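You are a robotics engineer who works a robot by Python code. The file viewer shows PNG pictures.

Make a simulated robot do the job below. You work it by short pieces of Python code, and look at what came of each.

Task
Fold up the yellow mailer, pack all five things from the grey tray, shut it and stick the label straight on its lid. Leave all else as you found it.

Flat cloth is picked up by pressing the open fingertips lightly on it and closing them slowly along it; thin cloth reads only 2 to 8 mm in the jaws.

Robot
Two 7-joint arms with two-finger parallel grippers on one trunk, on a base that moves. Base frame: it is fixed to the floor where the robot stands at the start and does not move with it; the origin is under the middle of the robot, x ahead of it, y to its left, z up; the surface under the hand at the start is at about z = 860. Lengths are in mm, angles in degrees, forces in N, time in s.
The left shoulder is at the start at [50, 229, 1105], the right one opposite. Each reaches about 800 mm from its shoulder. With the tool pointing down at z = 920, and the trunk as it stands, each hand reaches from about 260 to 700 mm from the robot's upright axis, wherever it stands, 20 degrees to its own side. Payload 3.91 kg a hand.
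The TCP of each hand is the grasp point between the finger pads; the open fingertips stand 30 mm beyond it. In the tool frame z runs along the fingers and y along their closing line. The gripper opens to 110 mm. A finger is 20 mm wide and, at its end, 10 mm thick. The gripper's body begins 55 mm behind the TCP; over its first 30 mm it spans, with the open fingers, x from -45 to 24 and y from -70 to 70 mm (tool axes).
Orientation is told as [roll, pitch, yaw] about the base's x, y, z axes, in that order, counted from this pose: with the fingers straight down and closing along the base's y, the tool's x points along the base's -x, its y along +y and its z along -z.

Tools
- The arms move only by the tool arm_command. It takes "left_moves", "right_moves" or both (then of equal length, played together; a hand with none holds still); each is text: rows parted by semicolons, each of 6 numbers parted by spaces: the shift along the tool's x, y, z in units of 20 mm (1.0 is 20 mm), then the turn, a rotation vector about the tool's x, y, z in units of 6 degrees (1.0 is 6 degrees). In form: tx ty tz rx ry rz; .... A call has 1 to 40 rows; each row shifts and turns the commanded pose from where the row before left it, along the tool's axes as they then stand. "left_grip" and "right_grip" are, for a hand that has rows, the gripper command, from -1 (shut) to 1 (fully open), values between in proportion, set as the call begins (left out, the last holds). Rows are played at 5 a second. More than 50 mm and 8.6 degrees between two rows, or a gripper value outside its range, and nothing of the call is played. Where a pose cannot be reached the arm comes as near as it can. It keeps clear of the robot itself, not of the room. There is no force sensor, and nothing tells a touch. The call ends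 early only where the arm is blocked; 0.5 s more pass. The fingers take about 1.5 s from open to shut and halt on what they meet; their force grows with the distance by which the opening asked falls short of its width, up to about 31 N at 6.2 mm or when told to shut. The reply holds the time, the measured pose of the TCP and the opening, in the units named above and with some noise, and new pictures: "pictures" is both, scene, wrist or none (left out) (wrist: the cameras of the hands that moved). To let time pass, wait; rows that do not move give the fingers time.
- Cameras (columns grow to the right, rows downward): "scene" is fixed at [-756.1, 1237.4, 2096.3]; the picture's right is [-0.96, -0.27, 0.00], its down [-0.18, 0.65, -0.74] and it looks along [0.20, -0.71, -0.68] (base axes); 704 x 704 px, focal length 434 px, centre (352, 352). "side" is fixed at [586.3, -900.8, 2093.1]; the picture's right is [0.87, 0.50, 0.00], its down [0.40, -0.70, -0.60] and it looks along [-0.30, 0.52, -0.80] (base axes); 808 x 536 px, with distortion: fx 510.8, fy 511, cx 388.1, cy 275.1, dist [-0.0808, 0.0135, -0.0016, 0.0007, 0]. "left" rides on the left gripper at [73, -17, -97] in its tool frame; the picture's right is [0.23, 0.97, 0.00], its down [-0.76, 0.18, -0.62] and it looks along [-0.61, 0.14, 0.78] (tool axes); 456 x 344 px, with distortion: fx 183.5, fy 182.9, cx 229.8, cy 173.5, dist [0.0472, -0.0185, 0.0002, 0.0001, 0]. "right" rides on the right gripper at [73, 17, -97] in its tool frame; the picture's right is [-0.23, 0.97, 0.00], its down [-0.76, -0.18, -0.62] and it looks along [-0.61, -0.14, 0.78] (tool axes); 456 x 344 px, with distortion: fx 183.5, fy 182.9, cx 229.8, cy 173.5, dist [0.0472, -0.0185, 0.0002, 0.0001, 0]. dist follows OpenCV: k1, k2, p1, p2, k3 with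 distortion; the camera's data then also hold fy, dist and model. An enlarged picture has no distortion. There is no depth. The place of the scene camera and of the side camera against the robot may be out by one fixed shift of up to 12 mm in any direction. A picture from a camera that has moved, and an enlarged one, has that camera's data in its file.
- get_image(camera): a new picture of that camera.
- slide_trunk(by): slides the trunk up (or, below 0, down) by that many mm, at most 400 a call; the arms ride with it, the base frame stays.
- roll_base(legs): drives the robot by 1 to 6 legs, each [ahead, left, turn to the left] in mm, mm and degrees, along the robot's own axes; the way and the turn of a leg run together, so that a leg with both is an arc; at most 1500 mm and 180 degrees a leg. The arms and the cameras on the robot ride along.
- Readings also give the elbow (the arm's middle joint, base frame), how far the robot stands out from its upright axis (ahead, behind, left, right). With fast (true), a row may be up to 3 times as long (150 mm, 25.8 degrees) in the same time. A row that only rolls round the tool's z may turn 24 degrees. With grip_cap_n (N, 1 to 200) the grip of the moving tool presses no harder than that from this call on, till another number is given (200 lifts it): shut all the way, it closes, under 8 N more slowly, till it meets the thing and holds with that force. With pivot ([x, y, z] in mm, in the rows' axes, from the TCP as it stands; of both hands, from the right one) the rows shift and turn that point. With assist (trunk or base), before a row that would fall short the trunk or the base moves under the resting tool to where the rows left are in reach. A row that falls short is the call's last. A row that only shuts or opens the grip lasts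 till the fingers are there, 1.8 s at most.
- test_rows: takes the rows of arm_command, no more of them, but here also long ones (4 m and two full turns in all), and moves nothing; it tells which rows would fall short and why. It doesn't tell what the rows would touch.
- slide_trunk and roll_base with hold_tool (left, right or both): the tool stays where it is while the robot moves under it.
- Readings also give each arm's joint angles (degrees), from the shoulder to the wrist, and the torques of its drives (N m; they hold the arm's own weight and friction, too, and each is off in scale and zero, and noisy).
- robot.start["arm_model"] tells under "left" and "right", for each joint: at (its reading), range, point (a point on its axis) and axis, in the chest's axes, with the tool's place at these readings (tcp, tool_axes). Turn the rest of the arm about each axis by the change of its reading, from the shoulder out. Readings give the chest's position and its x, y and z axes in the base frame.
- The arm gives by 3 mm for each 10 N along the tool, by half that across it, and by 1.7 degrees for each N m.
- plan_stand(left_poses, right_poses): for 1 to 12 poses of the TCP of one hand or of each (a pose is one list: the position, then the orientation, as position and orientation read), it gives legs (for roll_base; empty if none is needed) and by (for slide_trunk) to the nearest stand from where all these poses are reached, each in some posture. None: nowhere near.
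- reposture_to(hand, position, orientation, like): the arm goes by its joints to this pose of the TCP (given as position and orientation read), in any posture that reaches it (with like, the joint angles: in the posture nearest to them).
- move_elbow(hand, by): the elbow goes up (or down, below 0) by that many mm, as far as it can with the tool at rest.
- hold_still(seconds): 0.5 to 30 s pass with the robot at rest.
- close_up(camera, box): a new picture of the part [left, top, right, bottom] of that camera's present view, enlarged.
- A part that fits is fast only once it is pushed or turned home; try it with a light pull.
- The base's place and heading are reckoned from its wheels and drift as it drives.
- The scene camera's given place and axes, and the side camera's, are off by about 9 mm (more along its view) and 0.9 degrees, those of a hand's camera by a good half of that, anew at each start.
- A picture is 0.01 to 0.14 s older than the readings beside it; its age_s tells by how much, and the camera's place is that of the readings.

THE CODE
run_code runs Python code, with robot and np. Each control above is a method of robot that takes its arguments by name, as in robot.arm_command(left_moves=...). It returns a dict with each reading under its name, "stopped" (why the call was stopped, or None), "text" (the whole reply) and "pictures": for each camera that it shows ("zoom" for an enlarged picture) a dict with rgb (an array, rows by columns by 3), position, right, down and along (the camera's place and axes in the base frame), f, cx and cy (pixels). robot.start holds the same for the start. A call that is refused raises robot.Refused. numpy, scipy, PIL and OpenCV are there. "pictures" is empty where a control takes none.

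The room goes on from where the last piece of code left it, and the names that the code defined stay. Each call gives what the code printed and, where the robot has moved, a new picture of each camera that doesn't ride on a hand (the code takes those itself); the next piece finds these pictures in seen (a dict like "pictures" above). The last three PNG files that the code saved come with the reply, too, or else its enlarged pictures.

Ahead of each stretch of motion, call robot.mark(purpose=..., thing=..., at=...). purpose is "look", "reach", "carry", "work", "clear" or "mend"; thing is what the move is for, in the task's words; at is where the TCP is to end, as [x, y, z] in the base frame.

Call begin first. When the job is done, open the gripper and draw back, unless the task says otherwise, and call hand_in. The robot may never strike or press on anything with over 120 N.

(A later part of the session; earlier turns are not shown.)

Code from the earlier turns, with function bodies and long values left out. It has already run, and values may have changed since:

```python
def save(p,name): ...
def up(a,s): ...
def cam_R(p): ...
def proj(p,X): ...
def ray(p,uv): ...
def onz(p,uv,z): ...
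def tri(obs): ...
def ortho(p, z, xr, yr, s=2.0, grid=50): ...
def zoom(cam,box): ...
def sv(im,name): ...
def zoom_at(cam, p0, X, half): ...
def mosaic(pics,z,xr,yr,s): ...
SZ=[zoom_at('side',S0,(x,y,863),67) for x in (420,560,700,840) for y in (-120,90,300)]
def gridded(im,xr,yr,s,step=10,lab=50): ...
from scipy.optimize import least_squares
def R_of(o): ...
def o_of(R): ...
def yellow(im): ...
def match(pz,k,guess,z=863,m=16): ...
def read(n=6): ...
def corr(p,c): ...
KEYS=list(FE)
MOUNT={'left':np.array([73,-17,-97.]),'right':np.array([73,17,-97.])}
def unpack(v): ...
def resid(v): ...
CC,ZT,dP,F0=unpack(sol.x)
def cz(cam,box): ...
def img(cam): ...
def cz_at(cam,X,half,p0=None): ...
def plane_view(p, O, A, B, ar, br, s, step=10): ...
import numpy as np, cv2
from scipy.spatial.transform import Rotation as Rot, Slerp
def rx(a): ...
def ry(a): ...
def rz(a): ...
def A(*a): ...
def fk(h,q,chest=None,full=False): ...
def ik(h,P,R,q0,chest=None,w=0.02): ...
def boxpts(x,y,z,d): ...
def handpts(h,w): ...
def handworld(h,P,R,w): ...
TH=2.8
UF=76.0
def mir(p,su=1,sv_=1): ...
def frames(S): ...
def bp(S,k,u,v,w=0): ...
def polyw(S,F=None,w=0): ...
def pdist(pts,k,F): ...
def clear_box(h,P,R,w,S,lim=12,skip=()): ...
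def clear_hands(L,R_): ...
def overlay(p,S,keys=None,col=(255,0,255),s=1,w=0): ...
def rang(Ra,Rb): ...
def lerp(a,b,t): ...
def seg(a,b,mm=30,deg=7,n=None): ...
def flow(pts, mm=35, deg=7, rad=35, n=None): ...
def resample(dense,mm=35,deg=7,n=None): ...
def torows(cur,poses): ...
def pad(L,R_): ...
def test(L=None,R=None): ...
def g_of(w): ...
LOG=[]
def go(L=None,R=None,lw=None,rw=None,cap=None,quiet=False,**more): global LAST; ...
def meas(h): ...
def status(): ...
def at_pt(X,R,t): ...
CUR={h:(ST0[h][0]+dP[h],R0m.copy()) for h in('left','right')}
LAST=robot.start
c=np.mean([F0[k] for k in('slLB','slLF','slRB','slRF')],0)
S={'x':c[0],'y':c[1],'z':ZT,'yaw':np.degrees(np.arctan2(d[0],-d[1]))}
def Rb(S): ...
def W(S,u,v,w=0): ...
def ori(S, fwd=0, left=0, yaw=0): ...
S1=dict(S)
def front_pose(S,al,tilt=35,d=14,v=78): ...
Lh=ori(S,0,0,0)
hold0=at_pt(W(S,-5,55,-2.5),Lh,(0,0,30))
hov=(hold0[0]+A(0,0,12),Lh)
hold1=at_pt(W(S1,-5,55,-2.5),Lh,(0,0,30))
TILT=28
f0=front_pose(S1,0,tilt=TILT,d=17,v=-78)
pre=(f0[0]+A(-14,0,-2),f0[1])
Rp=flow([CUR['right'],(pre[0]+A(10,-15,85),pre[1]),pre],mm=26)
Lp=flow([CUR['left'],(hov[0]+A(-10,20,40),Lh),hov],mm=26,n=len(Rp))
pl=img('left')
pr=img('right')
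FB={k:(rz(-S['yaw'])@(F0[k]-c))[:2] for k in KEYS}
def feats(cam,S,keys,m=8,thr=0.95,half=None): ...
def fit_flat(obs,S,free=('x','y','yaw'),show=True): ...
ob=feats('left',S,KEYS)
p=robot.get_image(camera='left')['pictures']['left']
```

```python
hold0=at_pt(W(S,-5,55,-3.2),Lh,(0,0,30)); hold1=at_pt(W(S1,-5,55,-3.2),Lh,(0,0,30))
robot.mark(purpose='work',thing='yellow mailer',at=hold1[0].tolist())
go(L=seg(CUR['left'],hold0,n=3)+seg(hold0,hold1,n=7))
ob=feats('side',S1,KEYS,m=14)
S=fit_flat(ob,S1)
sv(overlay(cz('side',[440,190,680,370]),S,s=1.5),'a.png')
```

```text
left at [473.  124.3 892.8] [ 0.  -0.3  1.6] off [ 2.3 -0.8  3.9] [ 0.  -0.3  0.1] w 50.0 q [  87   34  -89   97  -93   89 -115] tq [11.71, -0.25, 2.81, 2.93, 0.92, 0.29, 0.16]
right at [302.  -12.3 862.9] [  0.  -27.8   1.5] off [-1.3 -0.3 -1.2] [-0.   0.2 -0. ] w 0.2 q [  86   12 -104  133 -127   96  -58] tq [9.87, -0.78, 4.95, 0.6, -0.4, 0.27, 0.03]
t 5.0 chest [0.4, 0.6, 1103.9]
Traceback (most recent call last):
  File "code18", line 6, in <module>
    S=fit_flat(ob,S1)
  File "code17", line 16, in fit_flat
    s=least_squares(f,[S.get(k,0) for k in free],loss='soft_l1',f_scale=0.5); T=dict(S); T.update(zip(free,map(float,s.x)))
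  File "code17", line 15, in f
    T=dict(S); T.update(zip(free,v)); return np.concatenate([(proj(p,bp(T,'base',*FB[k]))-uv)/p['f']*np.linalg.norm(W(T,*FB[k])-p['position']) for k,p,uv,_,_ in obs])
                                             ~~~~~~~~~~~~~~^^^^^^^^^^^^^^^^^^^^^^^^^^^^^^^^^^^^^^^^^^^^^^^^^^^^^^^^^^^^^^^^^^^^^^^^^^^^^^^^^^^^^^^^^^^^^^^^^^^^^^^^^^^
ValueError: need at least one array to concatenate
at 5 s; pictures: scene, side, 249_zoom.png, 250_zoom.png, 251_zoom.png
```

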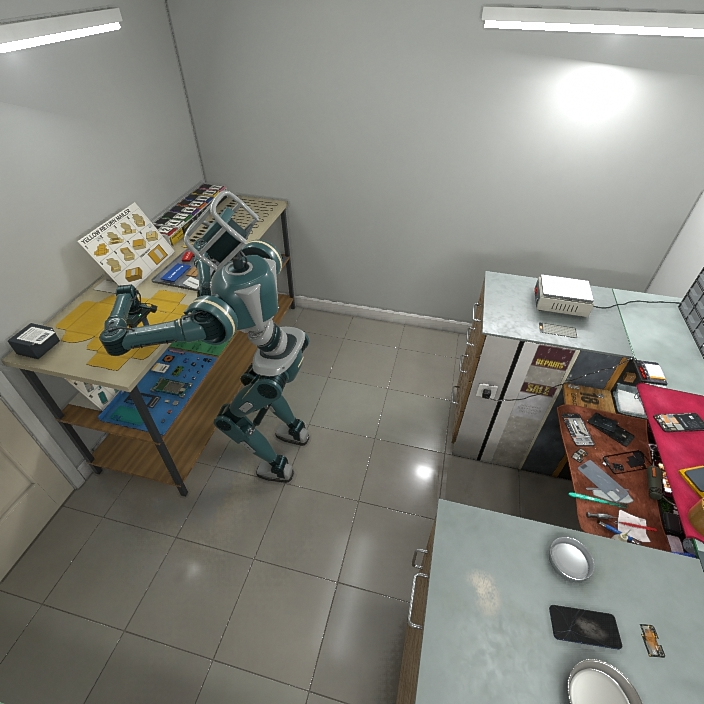

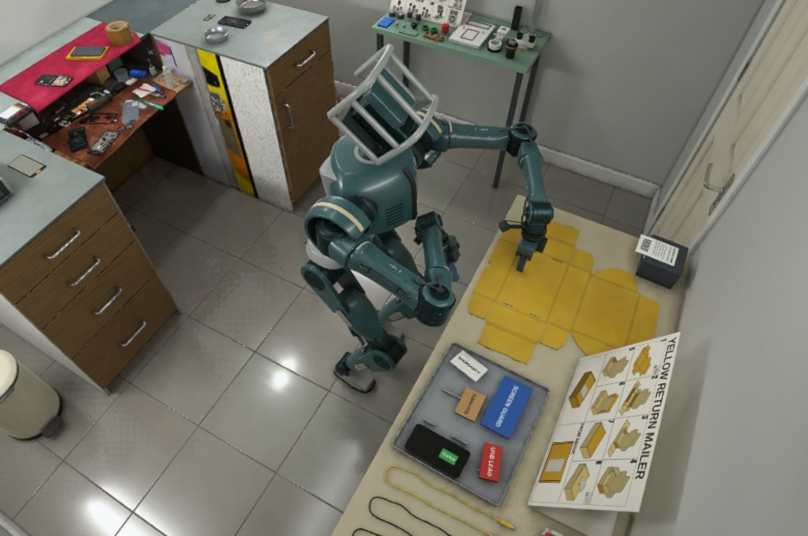

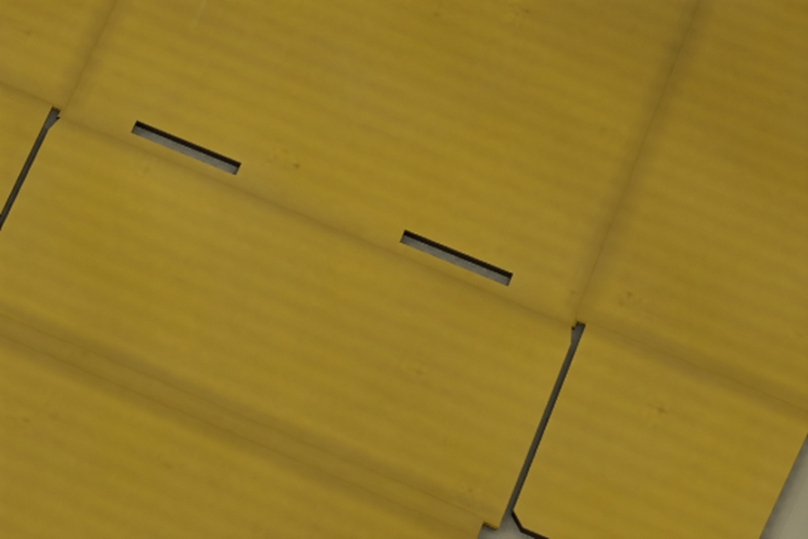

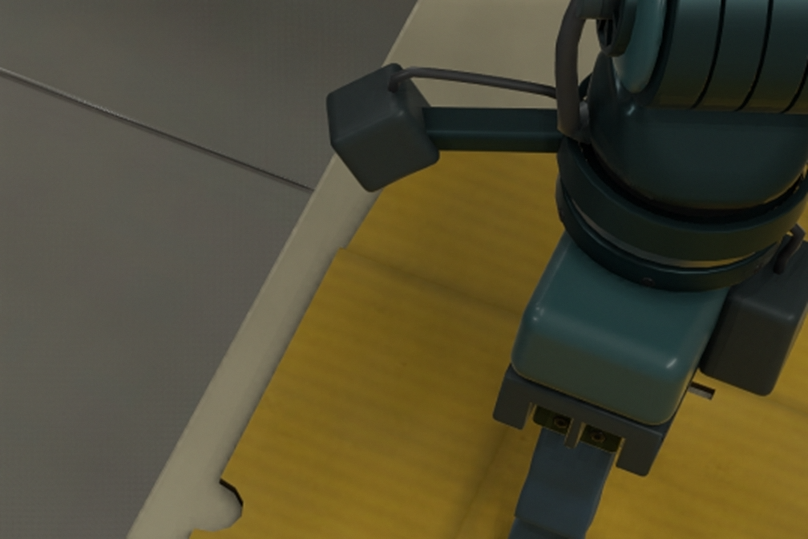

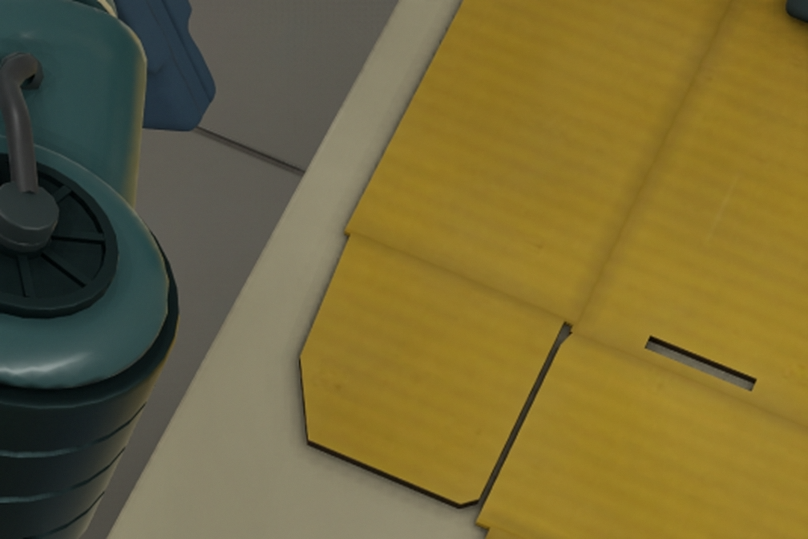

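```python
T=dict(S); T['x']-=25; T['y']-=2
ob=feats('side',T,KEYS,m=18)
S=fit_flat(ob,T)
sv(overlay(cz('side',[440,190,680,370]),S,s=1.5),'a.png')
pl=img('left'); sv(overlay(pl,S,s=2),'b.png')
def jac(h,q):
    P,R=fk(h,q); J=np.zeros((6,7))
    for i in range(7):
        d=np.array(q,float); d[i]+=0.01; p,r=fk(h,d); J[:3,i]=(p-P)/1000/np.radians(0.01); J[3:,i]=Rot.from_matrix(r@R.T).as_rotvec()/np.radians(0.01)
    return J
q=LAST['left_joint angles']; J=jac('left',q); print(J.round(3))
print([l[1]['left_joint torques'] for l in LOG],robot.start['left_joint torques'])
```

```text
{'x': 525.27, 'y': 75.3, 'yaw': 2.19} rms 0.15 ['slLB', 'slRB', 'slRF', 'inLB', 'inRB', 'inRF', 'outLB', 'outRB', 'outRF', 'bwL', 'bwR', 'earLB', 'earRB', 'earRF', 'notch', 'lidL', 'tuckL', 'cLB', 'cRB', 'cRF']
[[ 0.21  0.1   0.12 -0.26 -0.17 -0.09  0.  ]
 [ 0.    0.43 -0.15 -0.16 -0.09  0.17 -0.  ]
 [ 0.42 -0.01  0.32  0.01 -0.   -0.    0.  ]
 [ 0.    0.06 -0.83 -0.05 -0.45  0.89 -0.  ]
 [-1.    0.   -0.55 -0.01  0.89  0.45  0.  ]
 [ 0.    1.    0.05 -1.    0.02  0.    1.  ]]
[[17.84, 0.57, 4.79, 1.87, -0.1, -0.02, 0.1], [11.71, -0.25, 2.81, 2.93, 0.92, 0.29, 0.16]] [14.73, -0.78, 4.91, 0.61, -0.06, 0.09, 0.02]
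at 5 s; pictures: a.png, b.png
```

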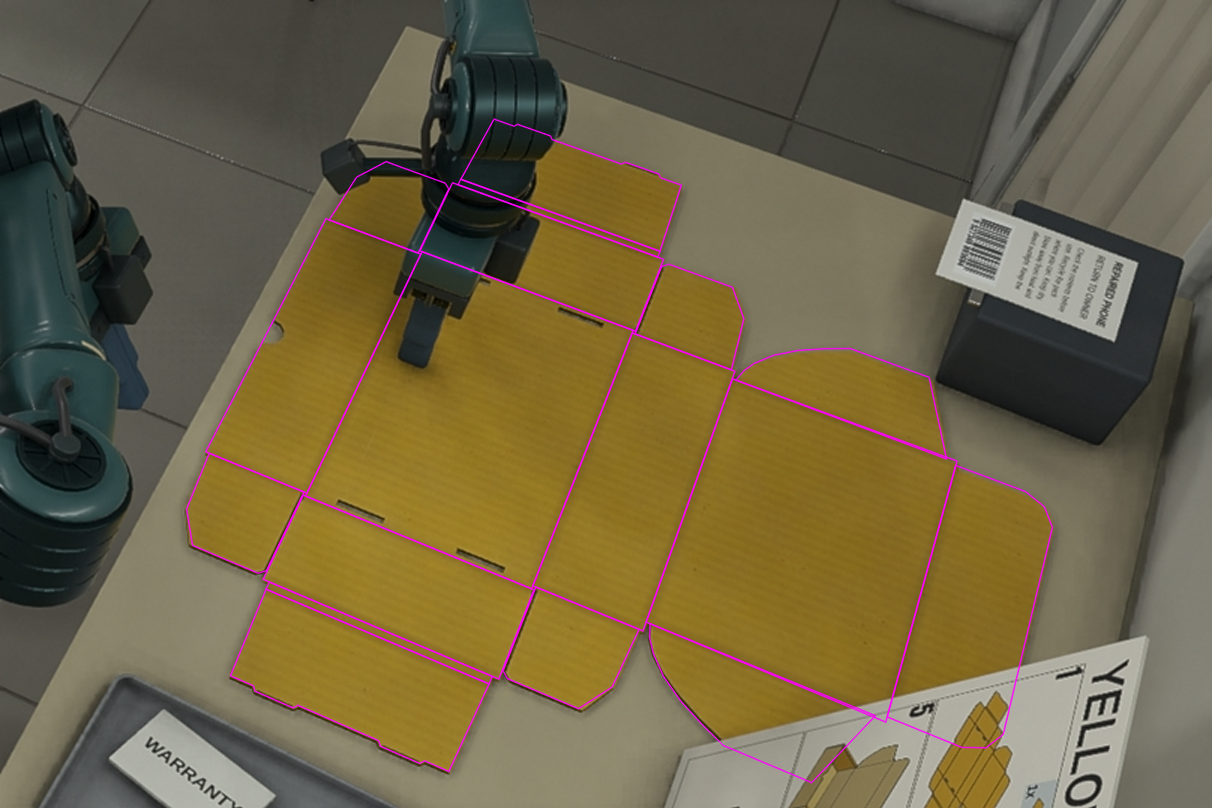

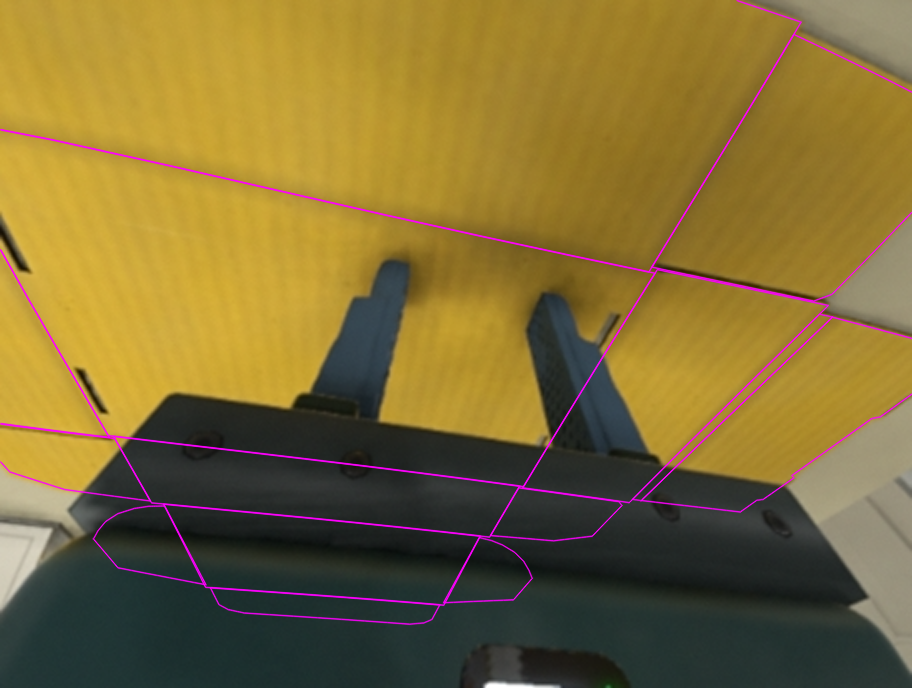

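```python
Lh=CUR['left'][1]
a=at_pt(W(S,22,45,5),Lh,(0,0,30)); b=at_pt(W(S,22,45,-7),Lh,(0,0,30)); c2=(b[0]+A(-50,-3,0),Lh)
robot.mark(purpose='mend',thing='yellow mailer',at=c2[0].tolist())
go(L=flow([CUR['left'],(CUR['left'][0]+A(0,0,10),Lh),a,b],mm=14,rad=8)+[b]+seg(b,c2,n=6))
def locate(S,dx=0,dy=0,m=18,keys=None,cam='side'):
    T=dict(S); T['x']+=dx; T['y']+=dy
    ob=feats(cam,T,keys or KEYS,m=m); return fit_flat(ob,T) if len(ob)>1 else None
T=locate(S,-40,-2) or locate(S,-10,0)
S=T
sv(overlay(cz('side',[440,190,680,370]),S,s=1.5),'a.png')
```

```text
left at [498.4 117.1 892.6] [ 0.  -0.7  1.6] off [ 2.9 -1.   7.5] [ 0.  -0.7  0.1] w 50.0 q [  87   30  -90   90  -93   88 -119] tq [8.27, -0.06, 1.28, 2.91, 1.52, 0.48, 0.0]
right at [301.8 -12.3 862.9] [  0.  -27.8   1.5] off [-1.5 -0.3 -1.2] [-0.   0.2 -0. ] w 0.2 q [  86   12 -105  133 -127   96  -58] tq [9.64, -0.37, 5.02, 0.73, -0.41, 0.27, 0.05]
t 8.2 chest [0.1, 0.1, 1104.9]
{'x': 492.91, 'y': 72.19, 'yaw': 3.09} rms 0.32 ['slRB', 'slRF', 'inLB', 'inRB', 'inRF', 'outLB', 'outRB', 'outRF', 'bwL', 'bwR', 'earLB', 'earRB', 'earLF', 'earRF', 'notch', 'lidL', 'tuckL', 'cLB', 'cRB', 'cRF']
at 8 s; pictures: scene, side, a.png
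```

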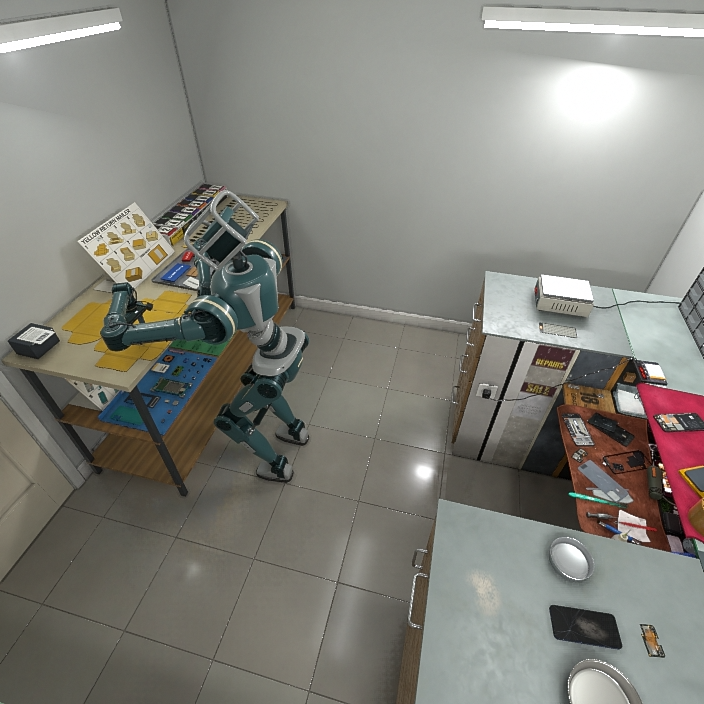

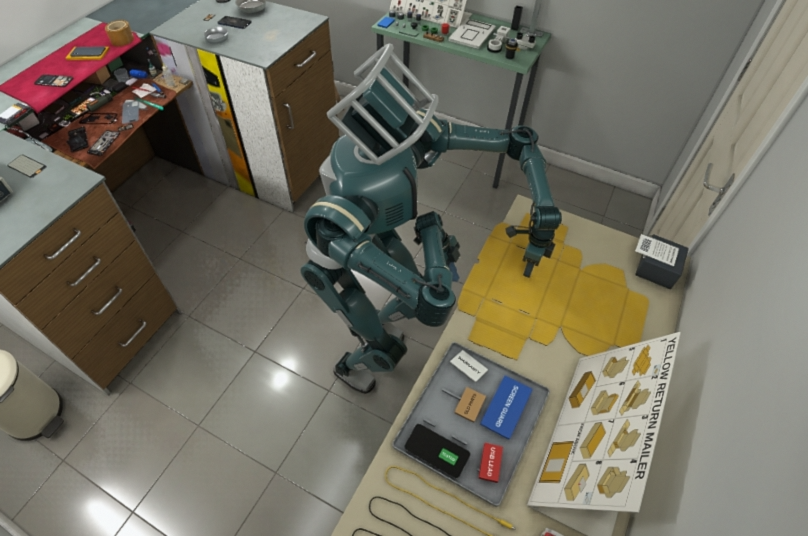

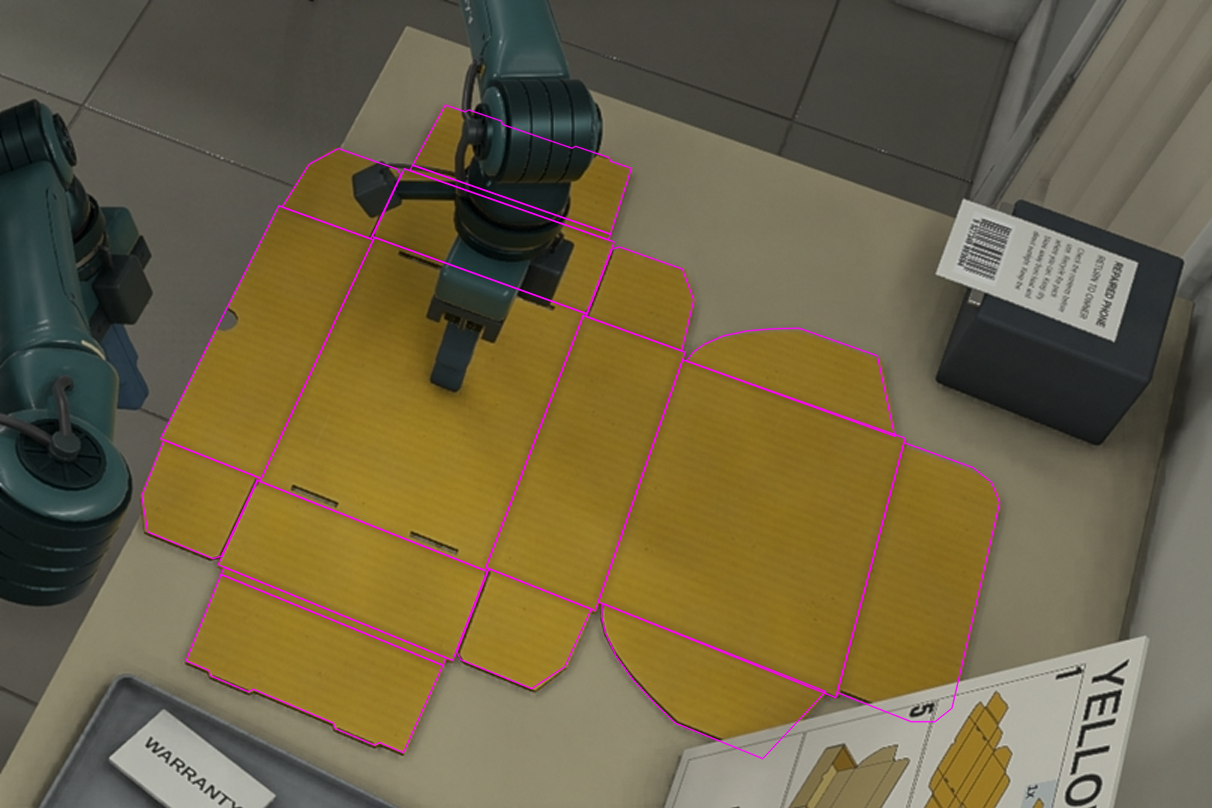

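```python
pz=cz_at('side',(362,-150,859),40); im=mosaic([pz],859.2,(340,400),(-190,-110),6); 
col=im[:,200:280].mean(1).sum(1); g=np.abs(np.diff(col)); print('table edge x at y=-150:',400-(np.argmax(g[100:])+101)/6)
hl=(A(497.5,117.5,888.3),Lh)
arc=[front_pose(S,a,tilt=TILT,v=-78,d=d) for a,d in [(0,14),(4,13),(9,12.5)]+[(a,12.5) for a in range(16,101,7)]]
st=(arc[0][0]+A(-2,0,-2),arc[0][1])
Rp=seg(CUR['right'],st,n=3)+arc
print([round(clear_hands((*hl,50),(*a,0))) for a in arc][-3:],len(Rp))
robot.mark(purpose='work',thing='yellow mailer front wall',at=arc[-1][0].tolist())
go(L=seg(CUR['left'],hl,n=2),R=Rp)
S['F']=100
sv(overlay(cz('side',[440,190,620,340]),S,s=1.5),'a.png')
sv(np.hstack([overlay(img('left'),S,s=2),overlay(img('right'),S,s=2)]),'b.png')
```

```text
table edge x at y=-150: 367.1666666666667
[31, 29, 28] 19
left at [500.2 117.4 893.3] [ 0.  -0.2  1.8] off [ 2.7 -0.1  5. ] [ 0.  -0.2  0.3] w 50.0 q [  87   30  -90   89  -93   88 -119] tq [12.53, 0.0, 2.56, 1.97, 0.64, 0.32, -0.02]
right at [405.  -13.9 941. ] [ -0.1 -27.7   2.9] off [-2.1 -3.3  0.7] [-0.1  0.3 -0.2] w 0.2 q [  96   20  -94  119 -114   89  -82] tq [11.97, 0.42, 6.62, -1.66, -1.26, -0.07, 0.06]
t 12.4 chest [0.1, -0.0, 1104.9]
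at 12 s; pictures: scene, side, a.png, b.png
```

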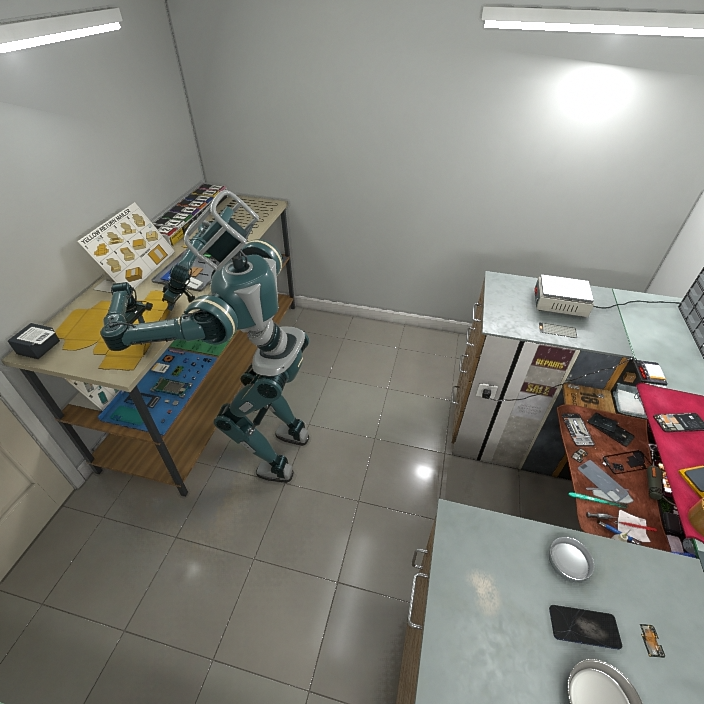

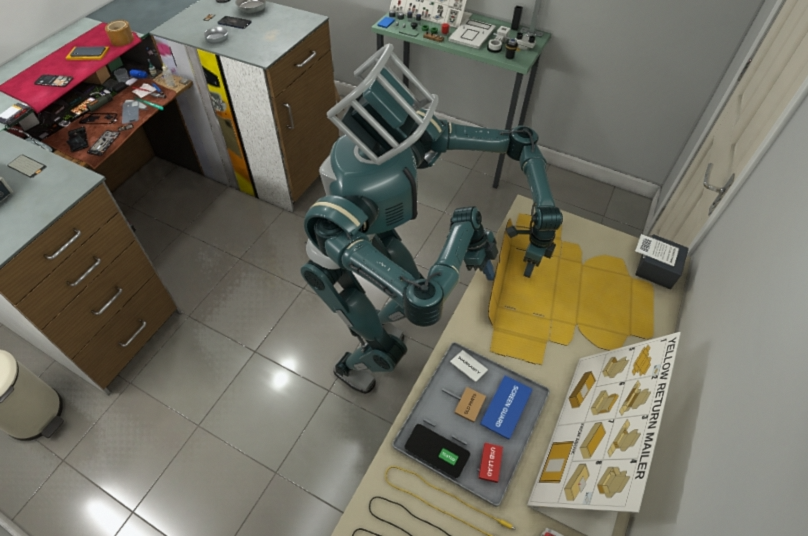

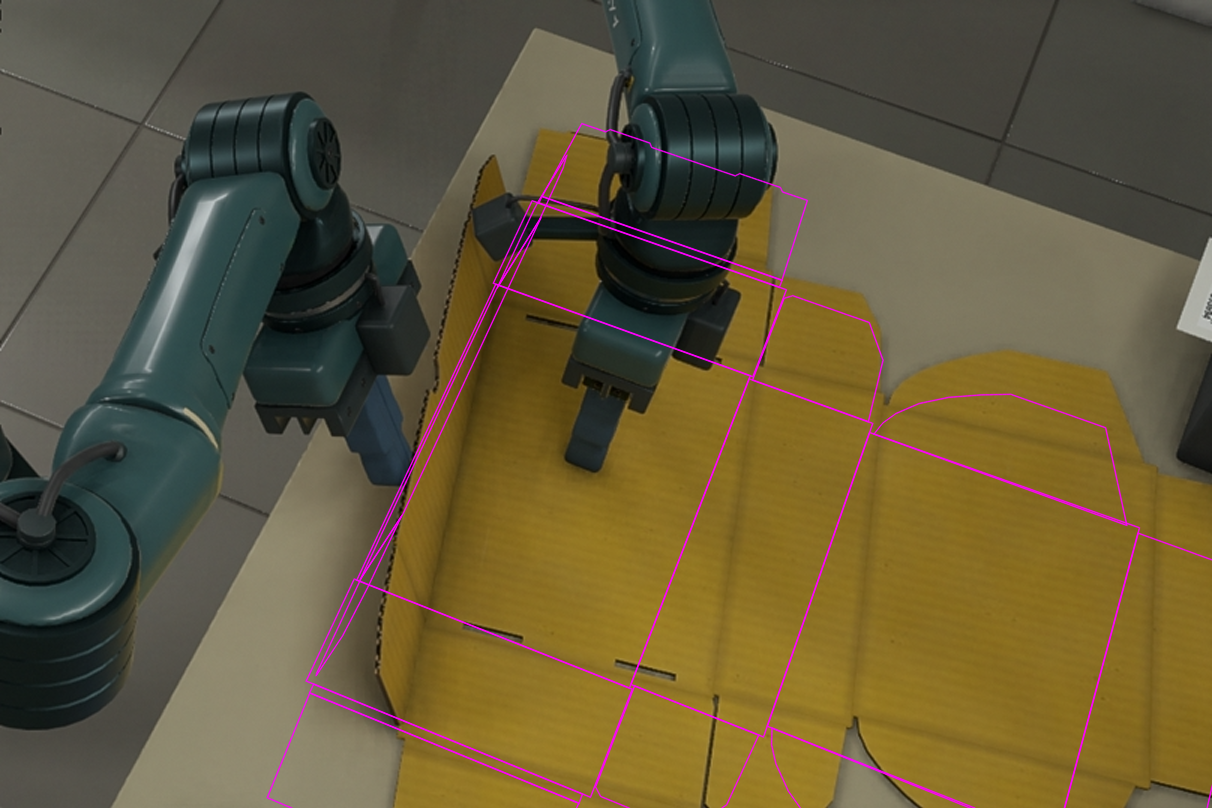

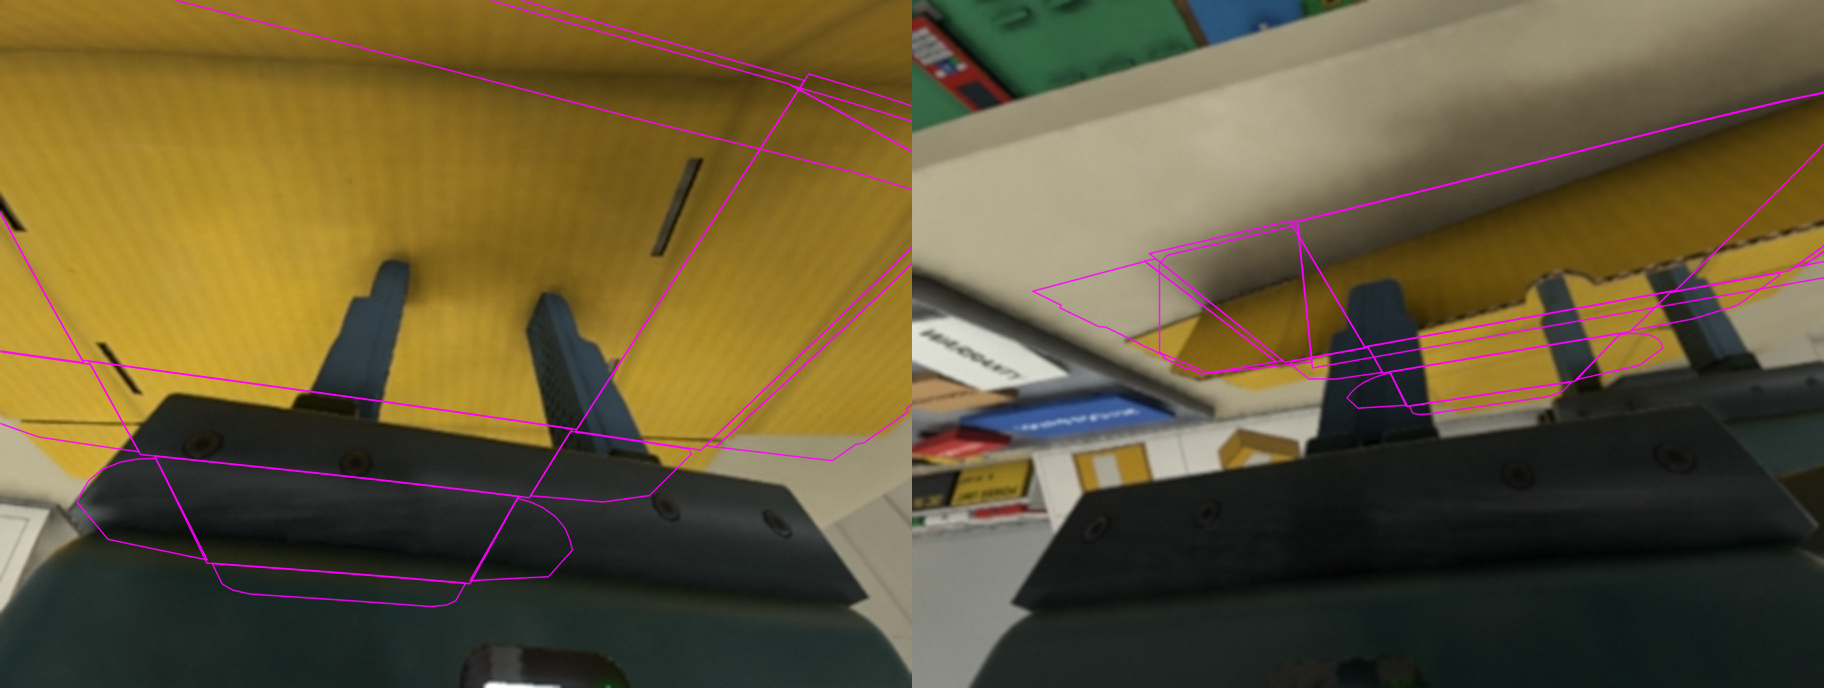

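```python
SI={'x':546.98,'y':78.13,'z':862.07,'yaw':1.51}
SZc=[corr(p,CC['side']) for p in SZ]
def patch(p,S,k,uv,h,s=4):
    R,t=frames(S)[k]; return plane_view(p,t+R@A(uv[0],uv[1],0),-R[:,1],-R[:,0],(-h,h),(-h,h),s,step=0)
def best_pic(X): 
    return max(SZc,key=lambda p:(lambda uv,sh:min(uv[0],sh[1]-uv[0],uv[1],sh[0]-uv[1]))(proj(p,X),p['rgb'].shape))
FPAN={'slLB':'base','slLF':'base','slRB':'base','slRF':'base','inLB':'iL','inRB':'iR','inRF':'iR','outLB':'oL','outLF':'oL','outRB':'oR','outRF':'oR','bwL':'B','bwR':'B','earLB':'eBL','earRB':'eBR','earLF':'eFL','earRF':'eFR','notch':'F','lidL':'lid','tuckL':'tuck','cLB':'base','cRB':'base','cLF':'base','cRF':'base'}
TP2={k:yellow(patch(best_pic(W(SI,*FB[k])),SI,'base',FB[k],20)) for k in KEYS}
def feats(cam,S,keys,m=8,thr=0.93,half=None):
    p0=img(cam); out=[]
    for k in keys:
        X=bp(S,FPAN[k],*FB[k]); u,v=proj(p0,X); H,Wd=p0['rgb'].shape[:2]
        if not(10<u<Wd-10 and 10<v<H-10): continue
        hf=half or float(np.clip(p0['f']*(34+m)/np.linalg.norm(X-p0['position'])*Wd/H,38 if cam in MOUNT else 40,110))
        pz=cz_at(cam,X,hf,p0)
        with np.errstate(all='ignore'): res=cv2.matchTemplate(yellow(patch(pz,S,FPAN[k],FB[k],20+m)),TP2[k],cv2.TM_CCOEFF_NORMED)
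        _,sc,_,(cc,r)=cv2.minMaxLoc(np.nan_to_num(res))
        if sc>thr and 0<cc<res.shape[1]-1 and 0<r<res.shape[0]-1:
            Xm=bp(S,FPAN[k],FB[k][0]+m-r/4,FB[k][1]+m-cc/4); out.append((k,pz,proj(pz,Xm),sc,Xm-X))
    return out
def fit(obs,S,free,show=True):
    # obs: (picture, panel, (u,v,w), pixel)
    def f(v):
        T=dict(S); T.update(zip(free,v)); F=frames(T); r=[]
        for p,k,l,uv in obs:
            X=F[k][0]@A(*l)+F[k][1]; r+=list((proj(p,X)-uv)/p['f']*np.linalg.norm(X-p['position']))
        return np.array(r+list(0.003*(v-v0)))
    v0=np.array([S.get(k,0) for k in free],float)
    s=least_squares(f,v0,loss='soft_l1',f_scale=0.7); T=dict(S); T.update(zip(free,map(float,s.x)))
    if show: print({k:round(T[k],1) for k in free},'n',len(obs),'res',np.hypot(*s.fun[:2*len(obs)].reshape(-1,2).T).round(1))
    return T
def asobs(ob): return [(p,FPAN[k],(*FB[k],0),uv) for k,p,uv,_,_ in ob]
def locate(S,keys,m=16,cam='side',free=('x','y','yaw'),it=2):
    for i in range(it):
        ob=feats(cam,S,keys,m=m,thr=0.88 if i<it-1 else 0.93)
        if len(ob)<2: print('not found',[o[0] for o in ob]); return S
        S=fit(asobs(ob),S,free,show=i==it-1); m=6
    return S
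FLAT=['slLB','slLF','slRB','slRF','inLB','inRB','inRF','outLB','outRB','bwL','bwR','earLB','earRB','lidL','tuckL','cLB','cRB']
T=dict(S); T.update(x=505,y=74,yaw=13)
S=locate(T,FLAT); S['F']=80
pa=cz('side',[470,205,590,345]); sv(overlay(pa,S,s=2),'a.png')
sv(overlay(cz('side',[440,190,700,380]),S,s=1.5),'b.png')
```

```text
{'x': 514.4, 'y': 74.1, 'yaw': 12.8} n 14 res [0.  0.2 0.3 0.3 0.2 0.2 0.3 0.2 0.2 0.3 0.5 0.5 0.1 0.3]
at 12 s; pictures: a.png, b.png
```

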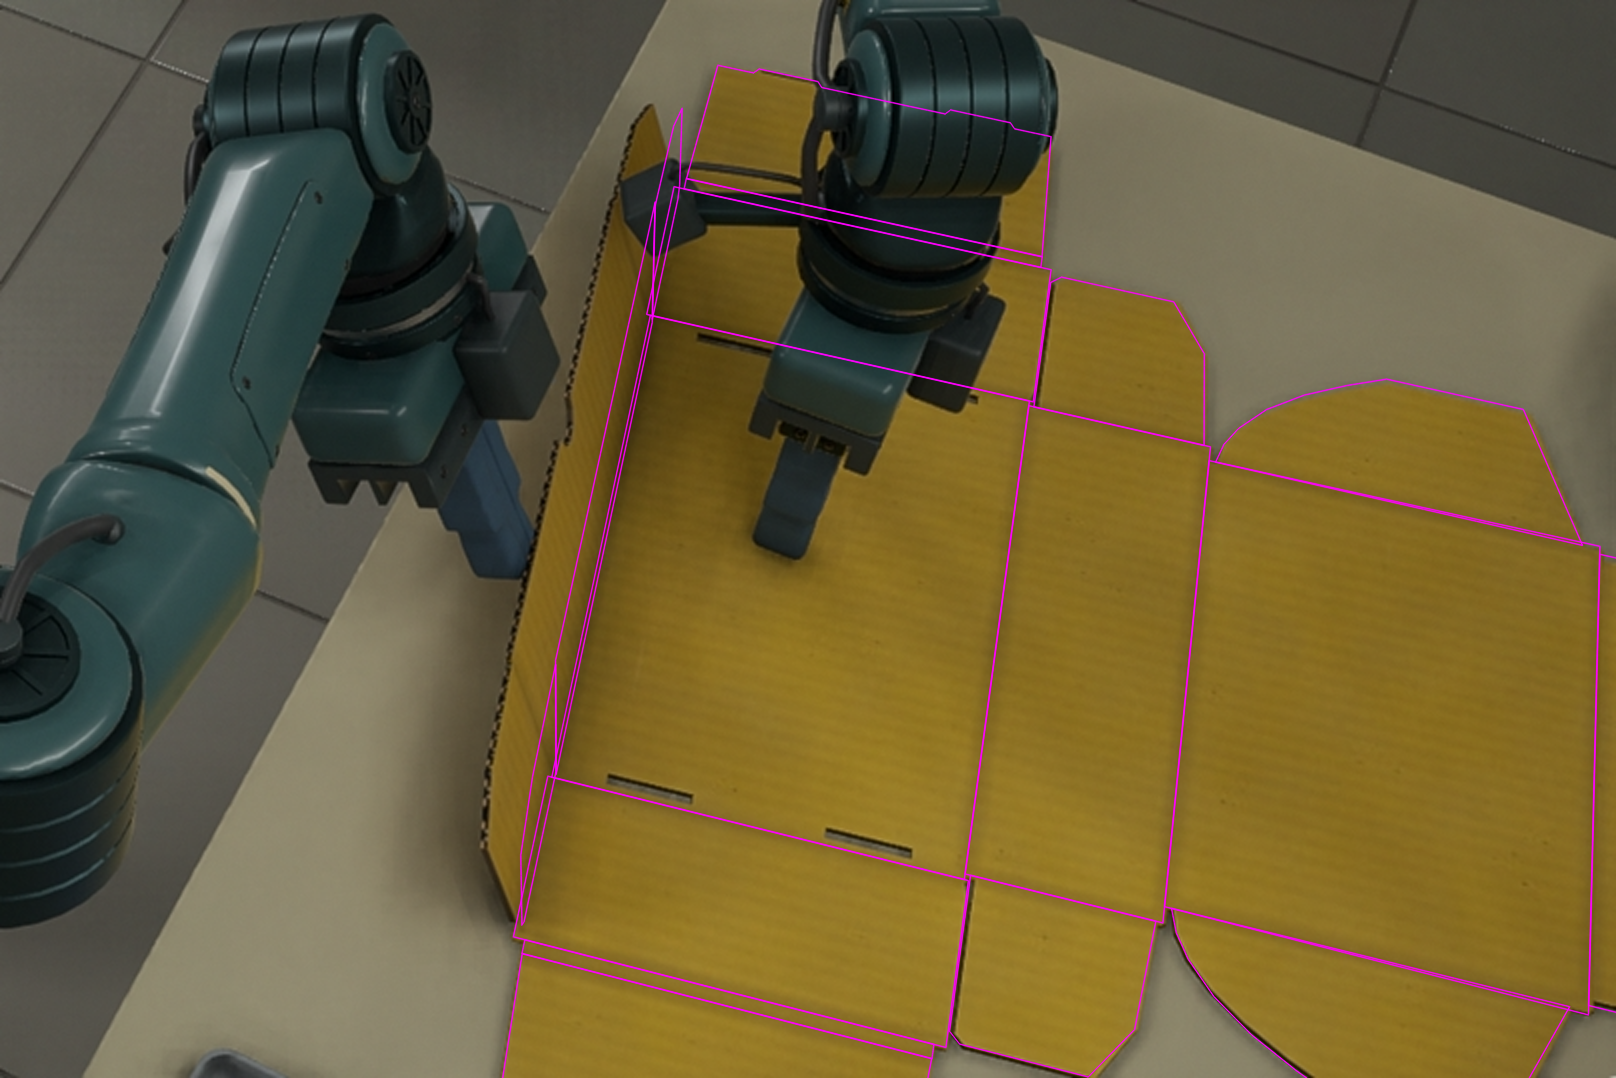

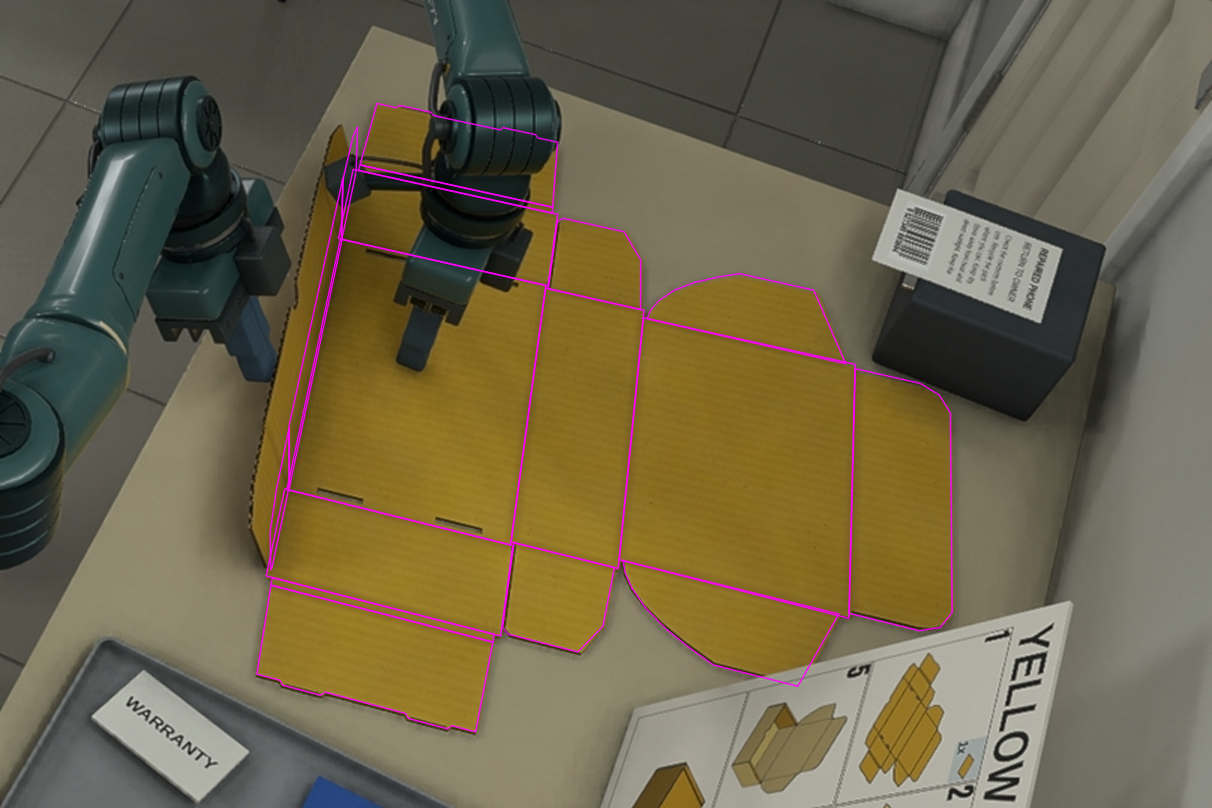

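```python
S=fit([(pa,'eFR',(-127,-186.2,0),A(486,850)/2),(pa,'eFL',(-127,186.2,0),A(653,104)/2),(pa,'F',(-147,-10.5,0),A(558,441)/2)],S,('F',))
def wall_grip(S,k,al,r,v,tilt=0,sgn=None):
    # tool in the plane of the front (k='F') or back wall at angle al; fingertips r from the hinge; closing across the wall
    T=dict(S); T[k]=al; R,t=frames(T)[k]; su=-1 if k=='F' else 1
    tip=R@A(su*(UF+r),v,-TH/2)+t
    z=R@A(-su*np.cos(np.radians(tilt)),-np.sin(np.radians(tilt)),0); y=R[:,2]*sgn; x=np.cross(y,z)
    return at_pt(tip,np.stack([x,y,z],1),(0,0,30))
g=wall_grip(S,'F',42,85,-25,sgn=1); print(o_of(g[1]),g[0],g[1][:,0])
g1=wall_grip(S,'F',42,32,-25,sgn=1)
back=(CUR['right'][0]+A(-28,-4,-6),CUR['right'][1])
mid=lerp(back,g,0.35); mid=(A(358,-14,950),mid[1])
Rp=flow([CUR['right'],back,mid,g],mm=25,deg=8,rad=15)
T=dict(S)
for i,p in enumerate(Rp):
    T['F']=max(35,S['F']-8*(i+1)); T2=dict(S); T2['F']=50
    print(i,p[0].round(),clear_box('right',*p,24,T,lim=8),clear_box('right',*p,24,T2,lim=8))
test(R=Rp+seg(g,g1,n=3)+[wall_grip(S,'F',a,32,-25,sgn=1) for a in range(48,116,7)])
```

```text
{'F': 66.4} n 3 res [0.7 1.5 0.6]
[ 48.     0.   -77.25] [362.45  14.02 937.62] [-0.22  0.98  0.  ]
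0 [384. -14. 937.] [('f+', 'F', 6.9)] [('f-', 'F', 3.1), ('f+', 'F', -0.8)]
1 [373. -14. 939.] [] []
2 [367. -14. 943.] [] []
3 [364. -13. 945.] [] []
4 [361. -11. 946.] [] []
5 [360.  -8. 946.] [] []
6 [360.  -5. 946.] [] []
7 [360.  -1. 944.] [] []
8 [361.   2. 943.] [] []
9 [361.   6. 941.] [] []
10 [362.  10. 939.] [] []
11 [362.  14. 938.] [] []
right hand would fall short: row 23, 24, 25 (row 23: the arm would meet the other arm; short by 7.0 mm and 7.0 degrees; the last pose is in reach with the trunk moved by -150.0 mm; with assist the robot looks for a place from which the rows are in reach)
at 12 s; pictures: scene, side
```

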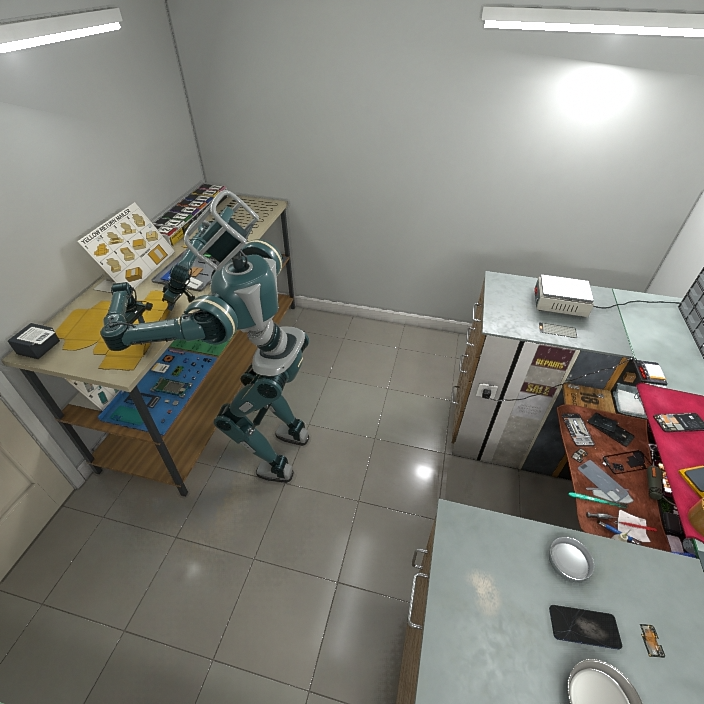

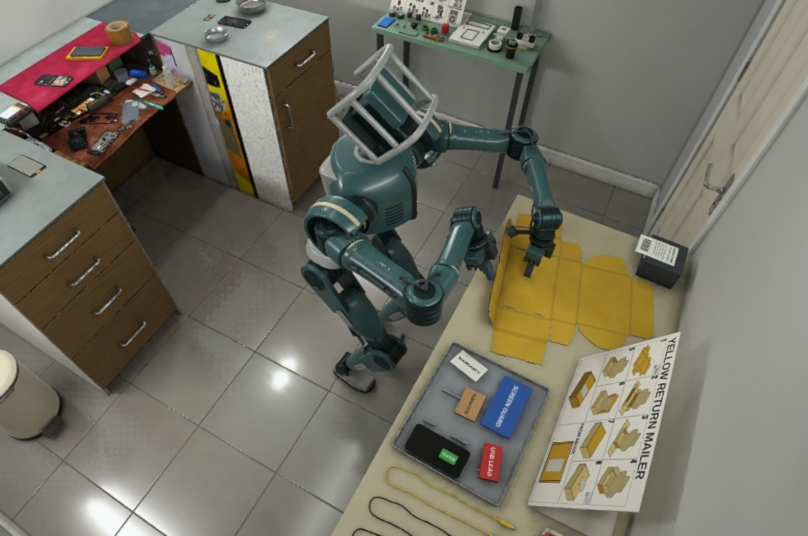

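```python
robot.mark(purpose='reach',thing='yellow mailer front wall',at=g[0].tolist())
go(R=Rp,rw=24)
S=locate(S,FLAT,m=8,it=1); S['F']=45
pa=cz('side',[470,205,590,345]); sv(overlay(pa,S,s=2),'a.png')
pr=img('right'); sv(overlay(pr,S,s=3),'b.png')
```

```text
left at [500.  117.5 893.3] [ 0.  -0.2  1.7] off [ 2.5 -0.   5. ] [ 0.  -0.2  0.2] w 50.0 q [  87   30  -90   89  -92   89 -119] tq [11.99, 0.47, 2.62, 1.93, 0.66, 0.08, -0.02]
right at [361.6  12.9 939.3] [ 48.    0.1 -77.2] off [-0.8 -1.1  1.7] [0.1 0.  0. ] w 23.8 q [  87   15  -96  134 -143  100   14] tq [10.24, -0.07, 5.41, 0.52, -0.72, 0.11, 0.02]
t 15.2 chest [0.2, 0.9, 1103.4]
{'x': 514.2, 'y': 74.2, 'yaw': 12.7} n 14 res [0.2 0.1 0.2 0.2 0.2 0.2 0.3 0.2 0.1 0.3 0.6 0.5 0.2 0.2]
at 15 s; pictures: scene, side, a.png, b.png
```

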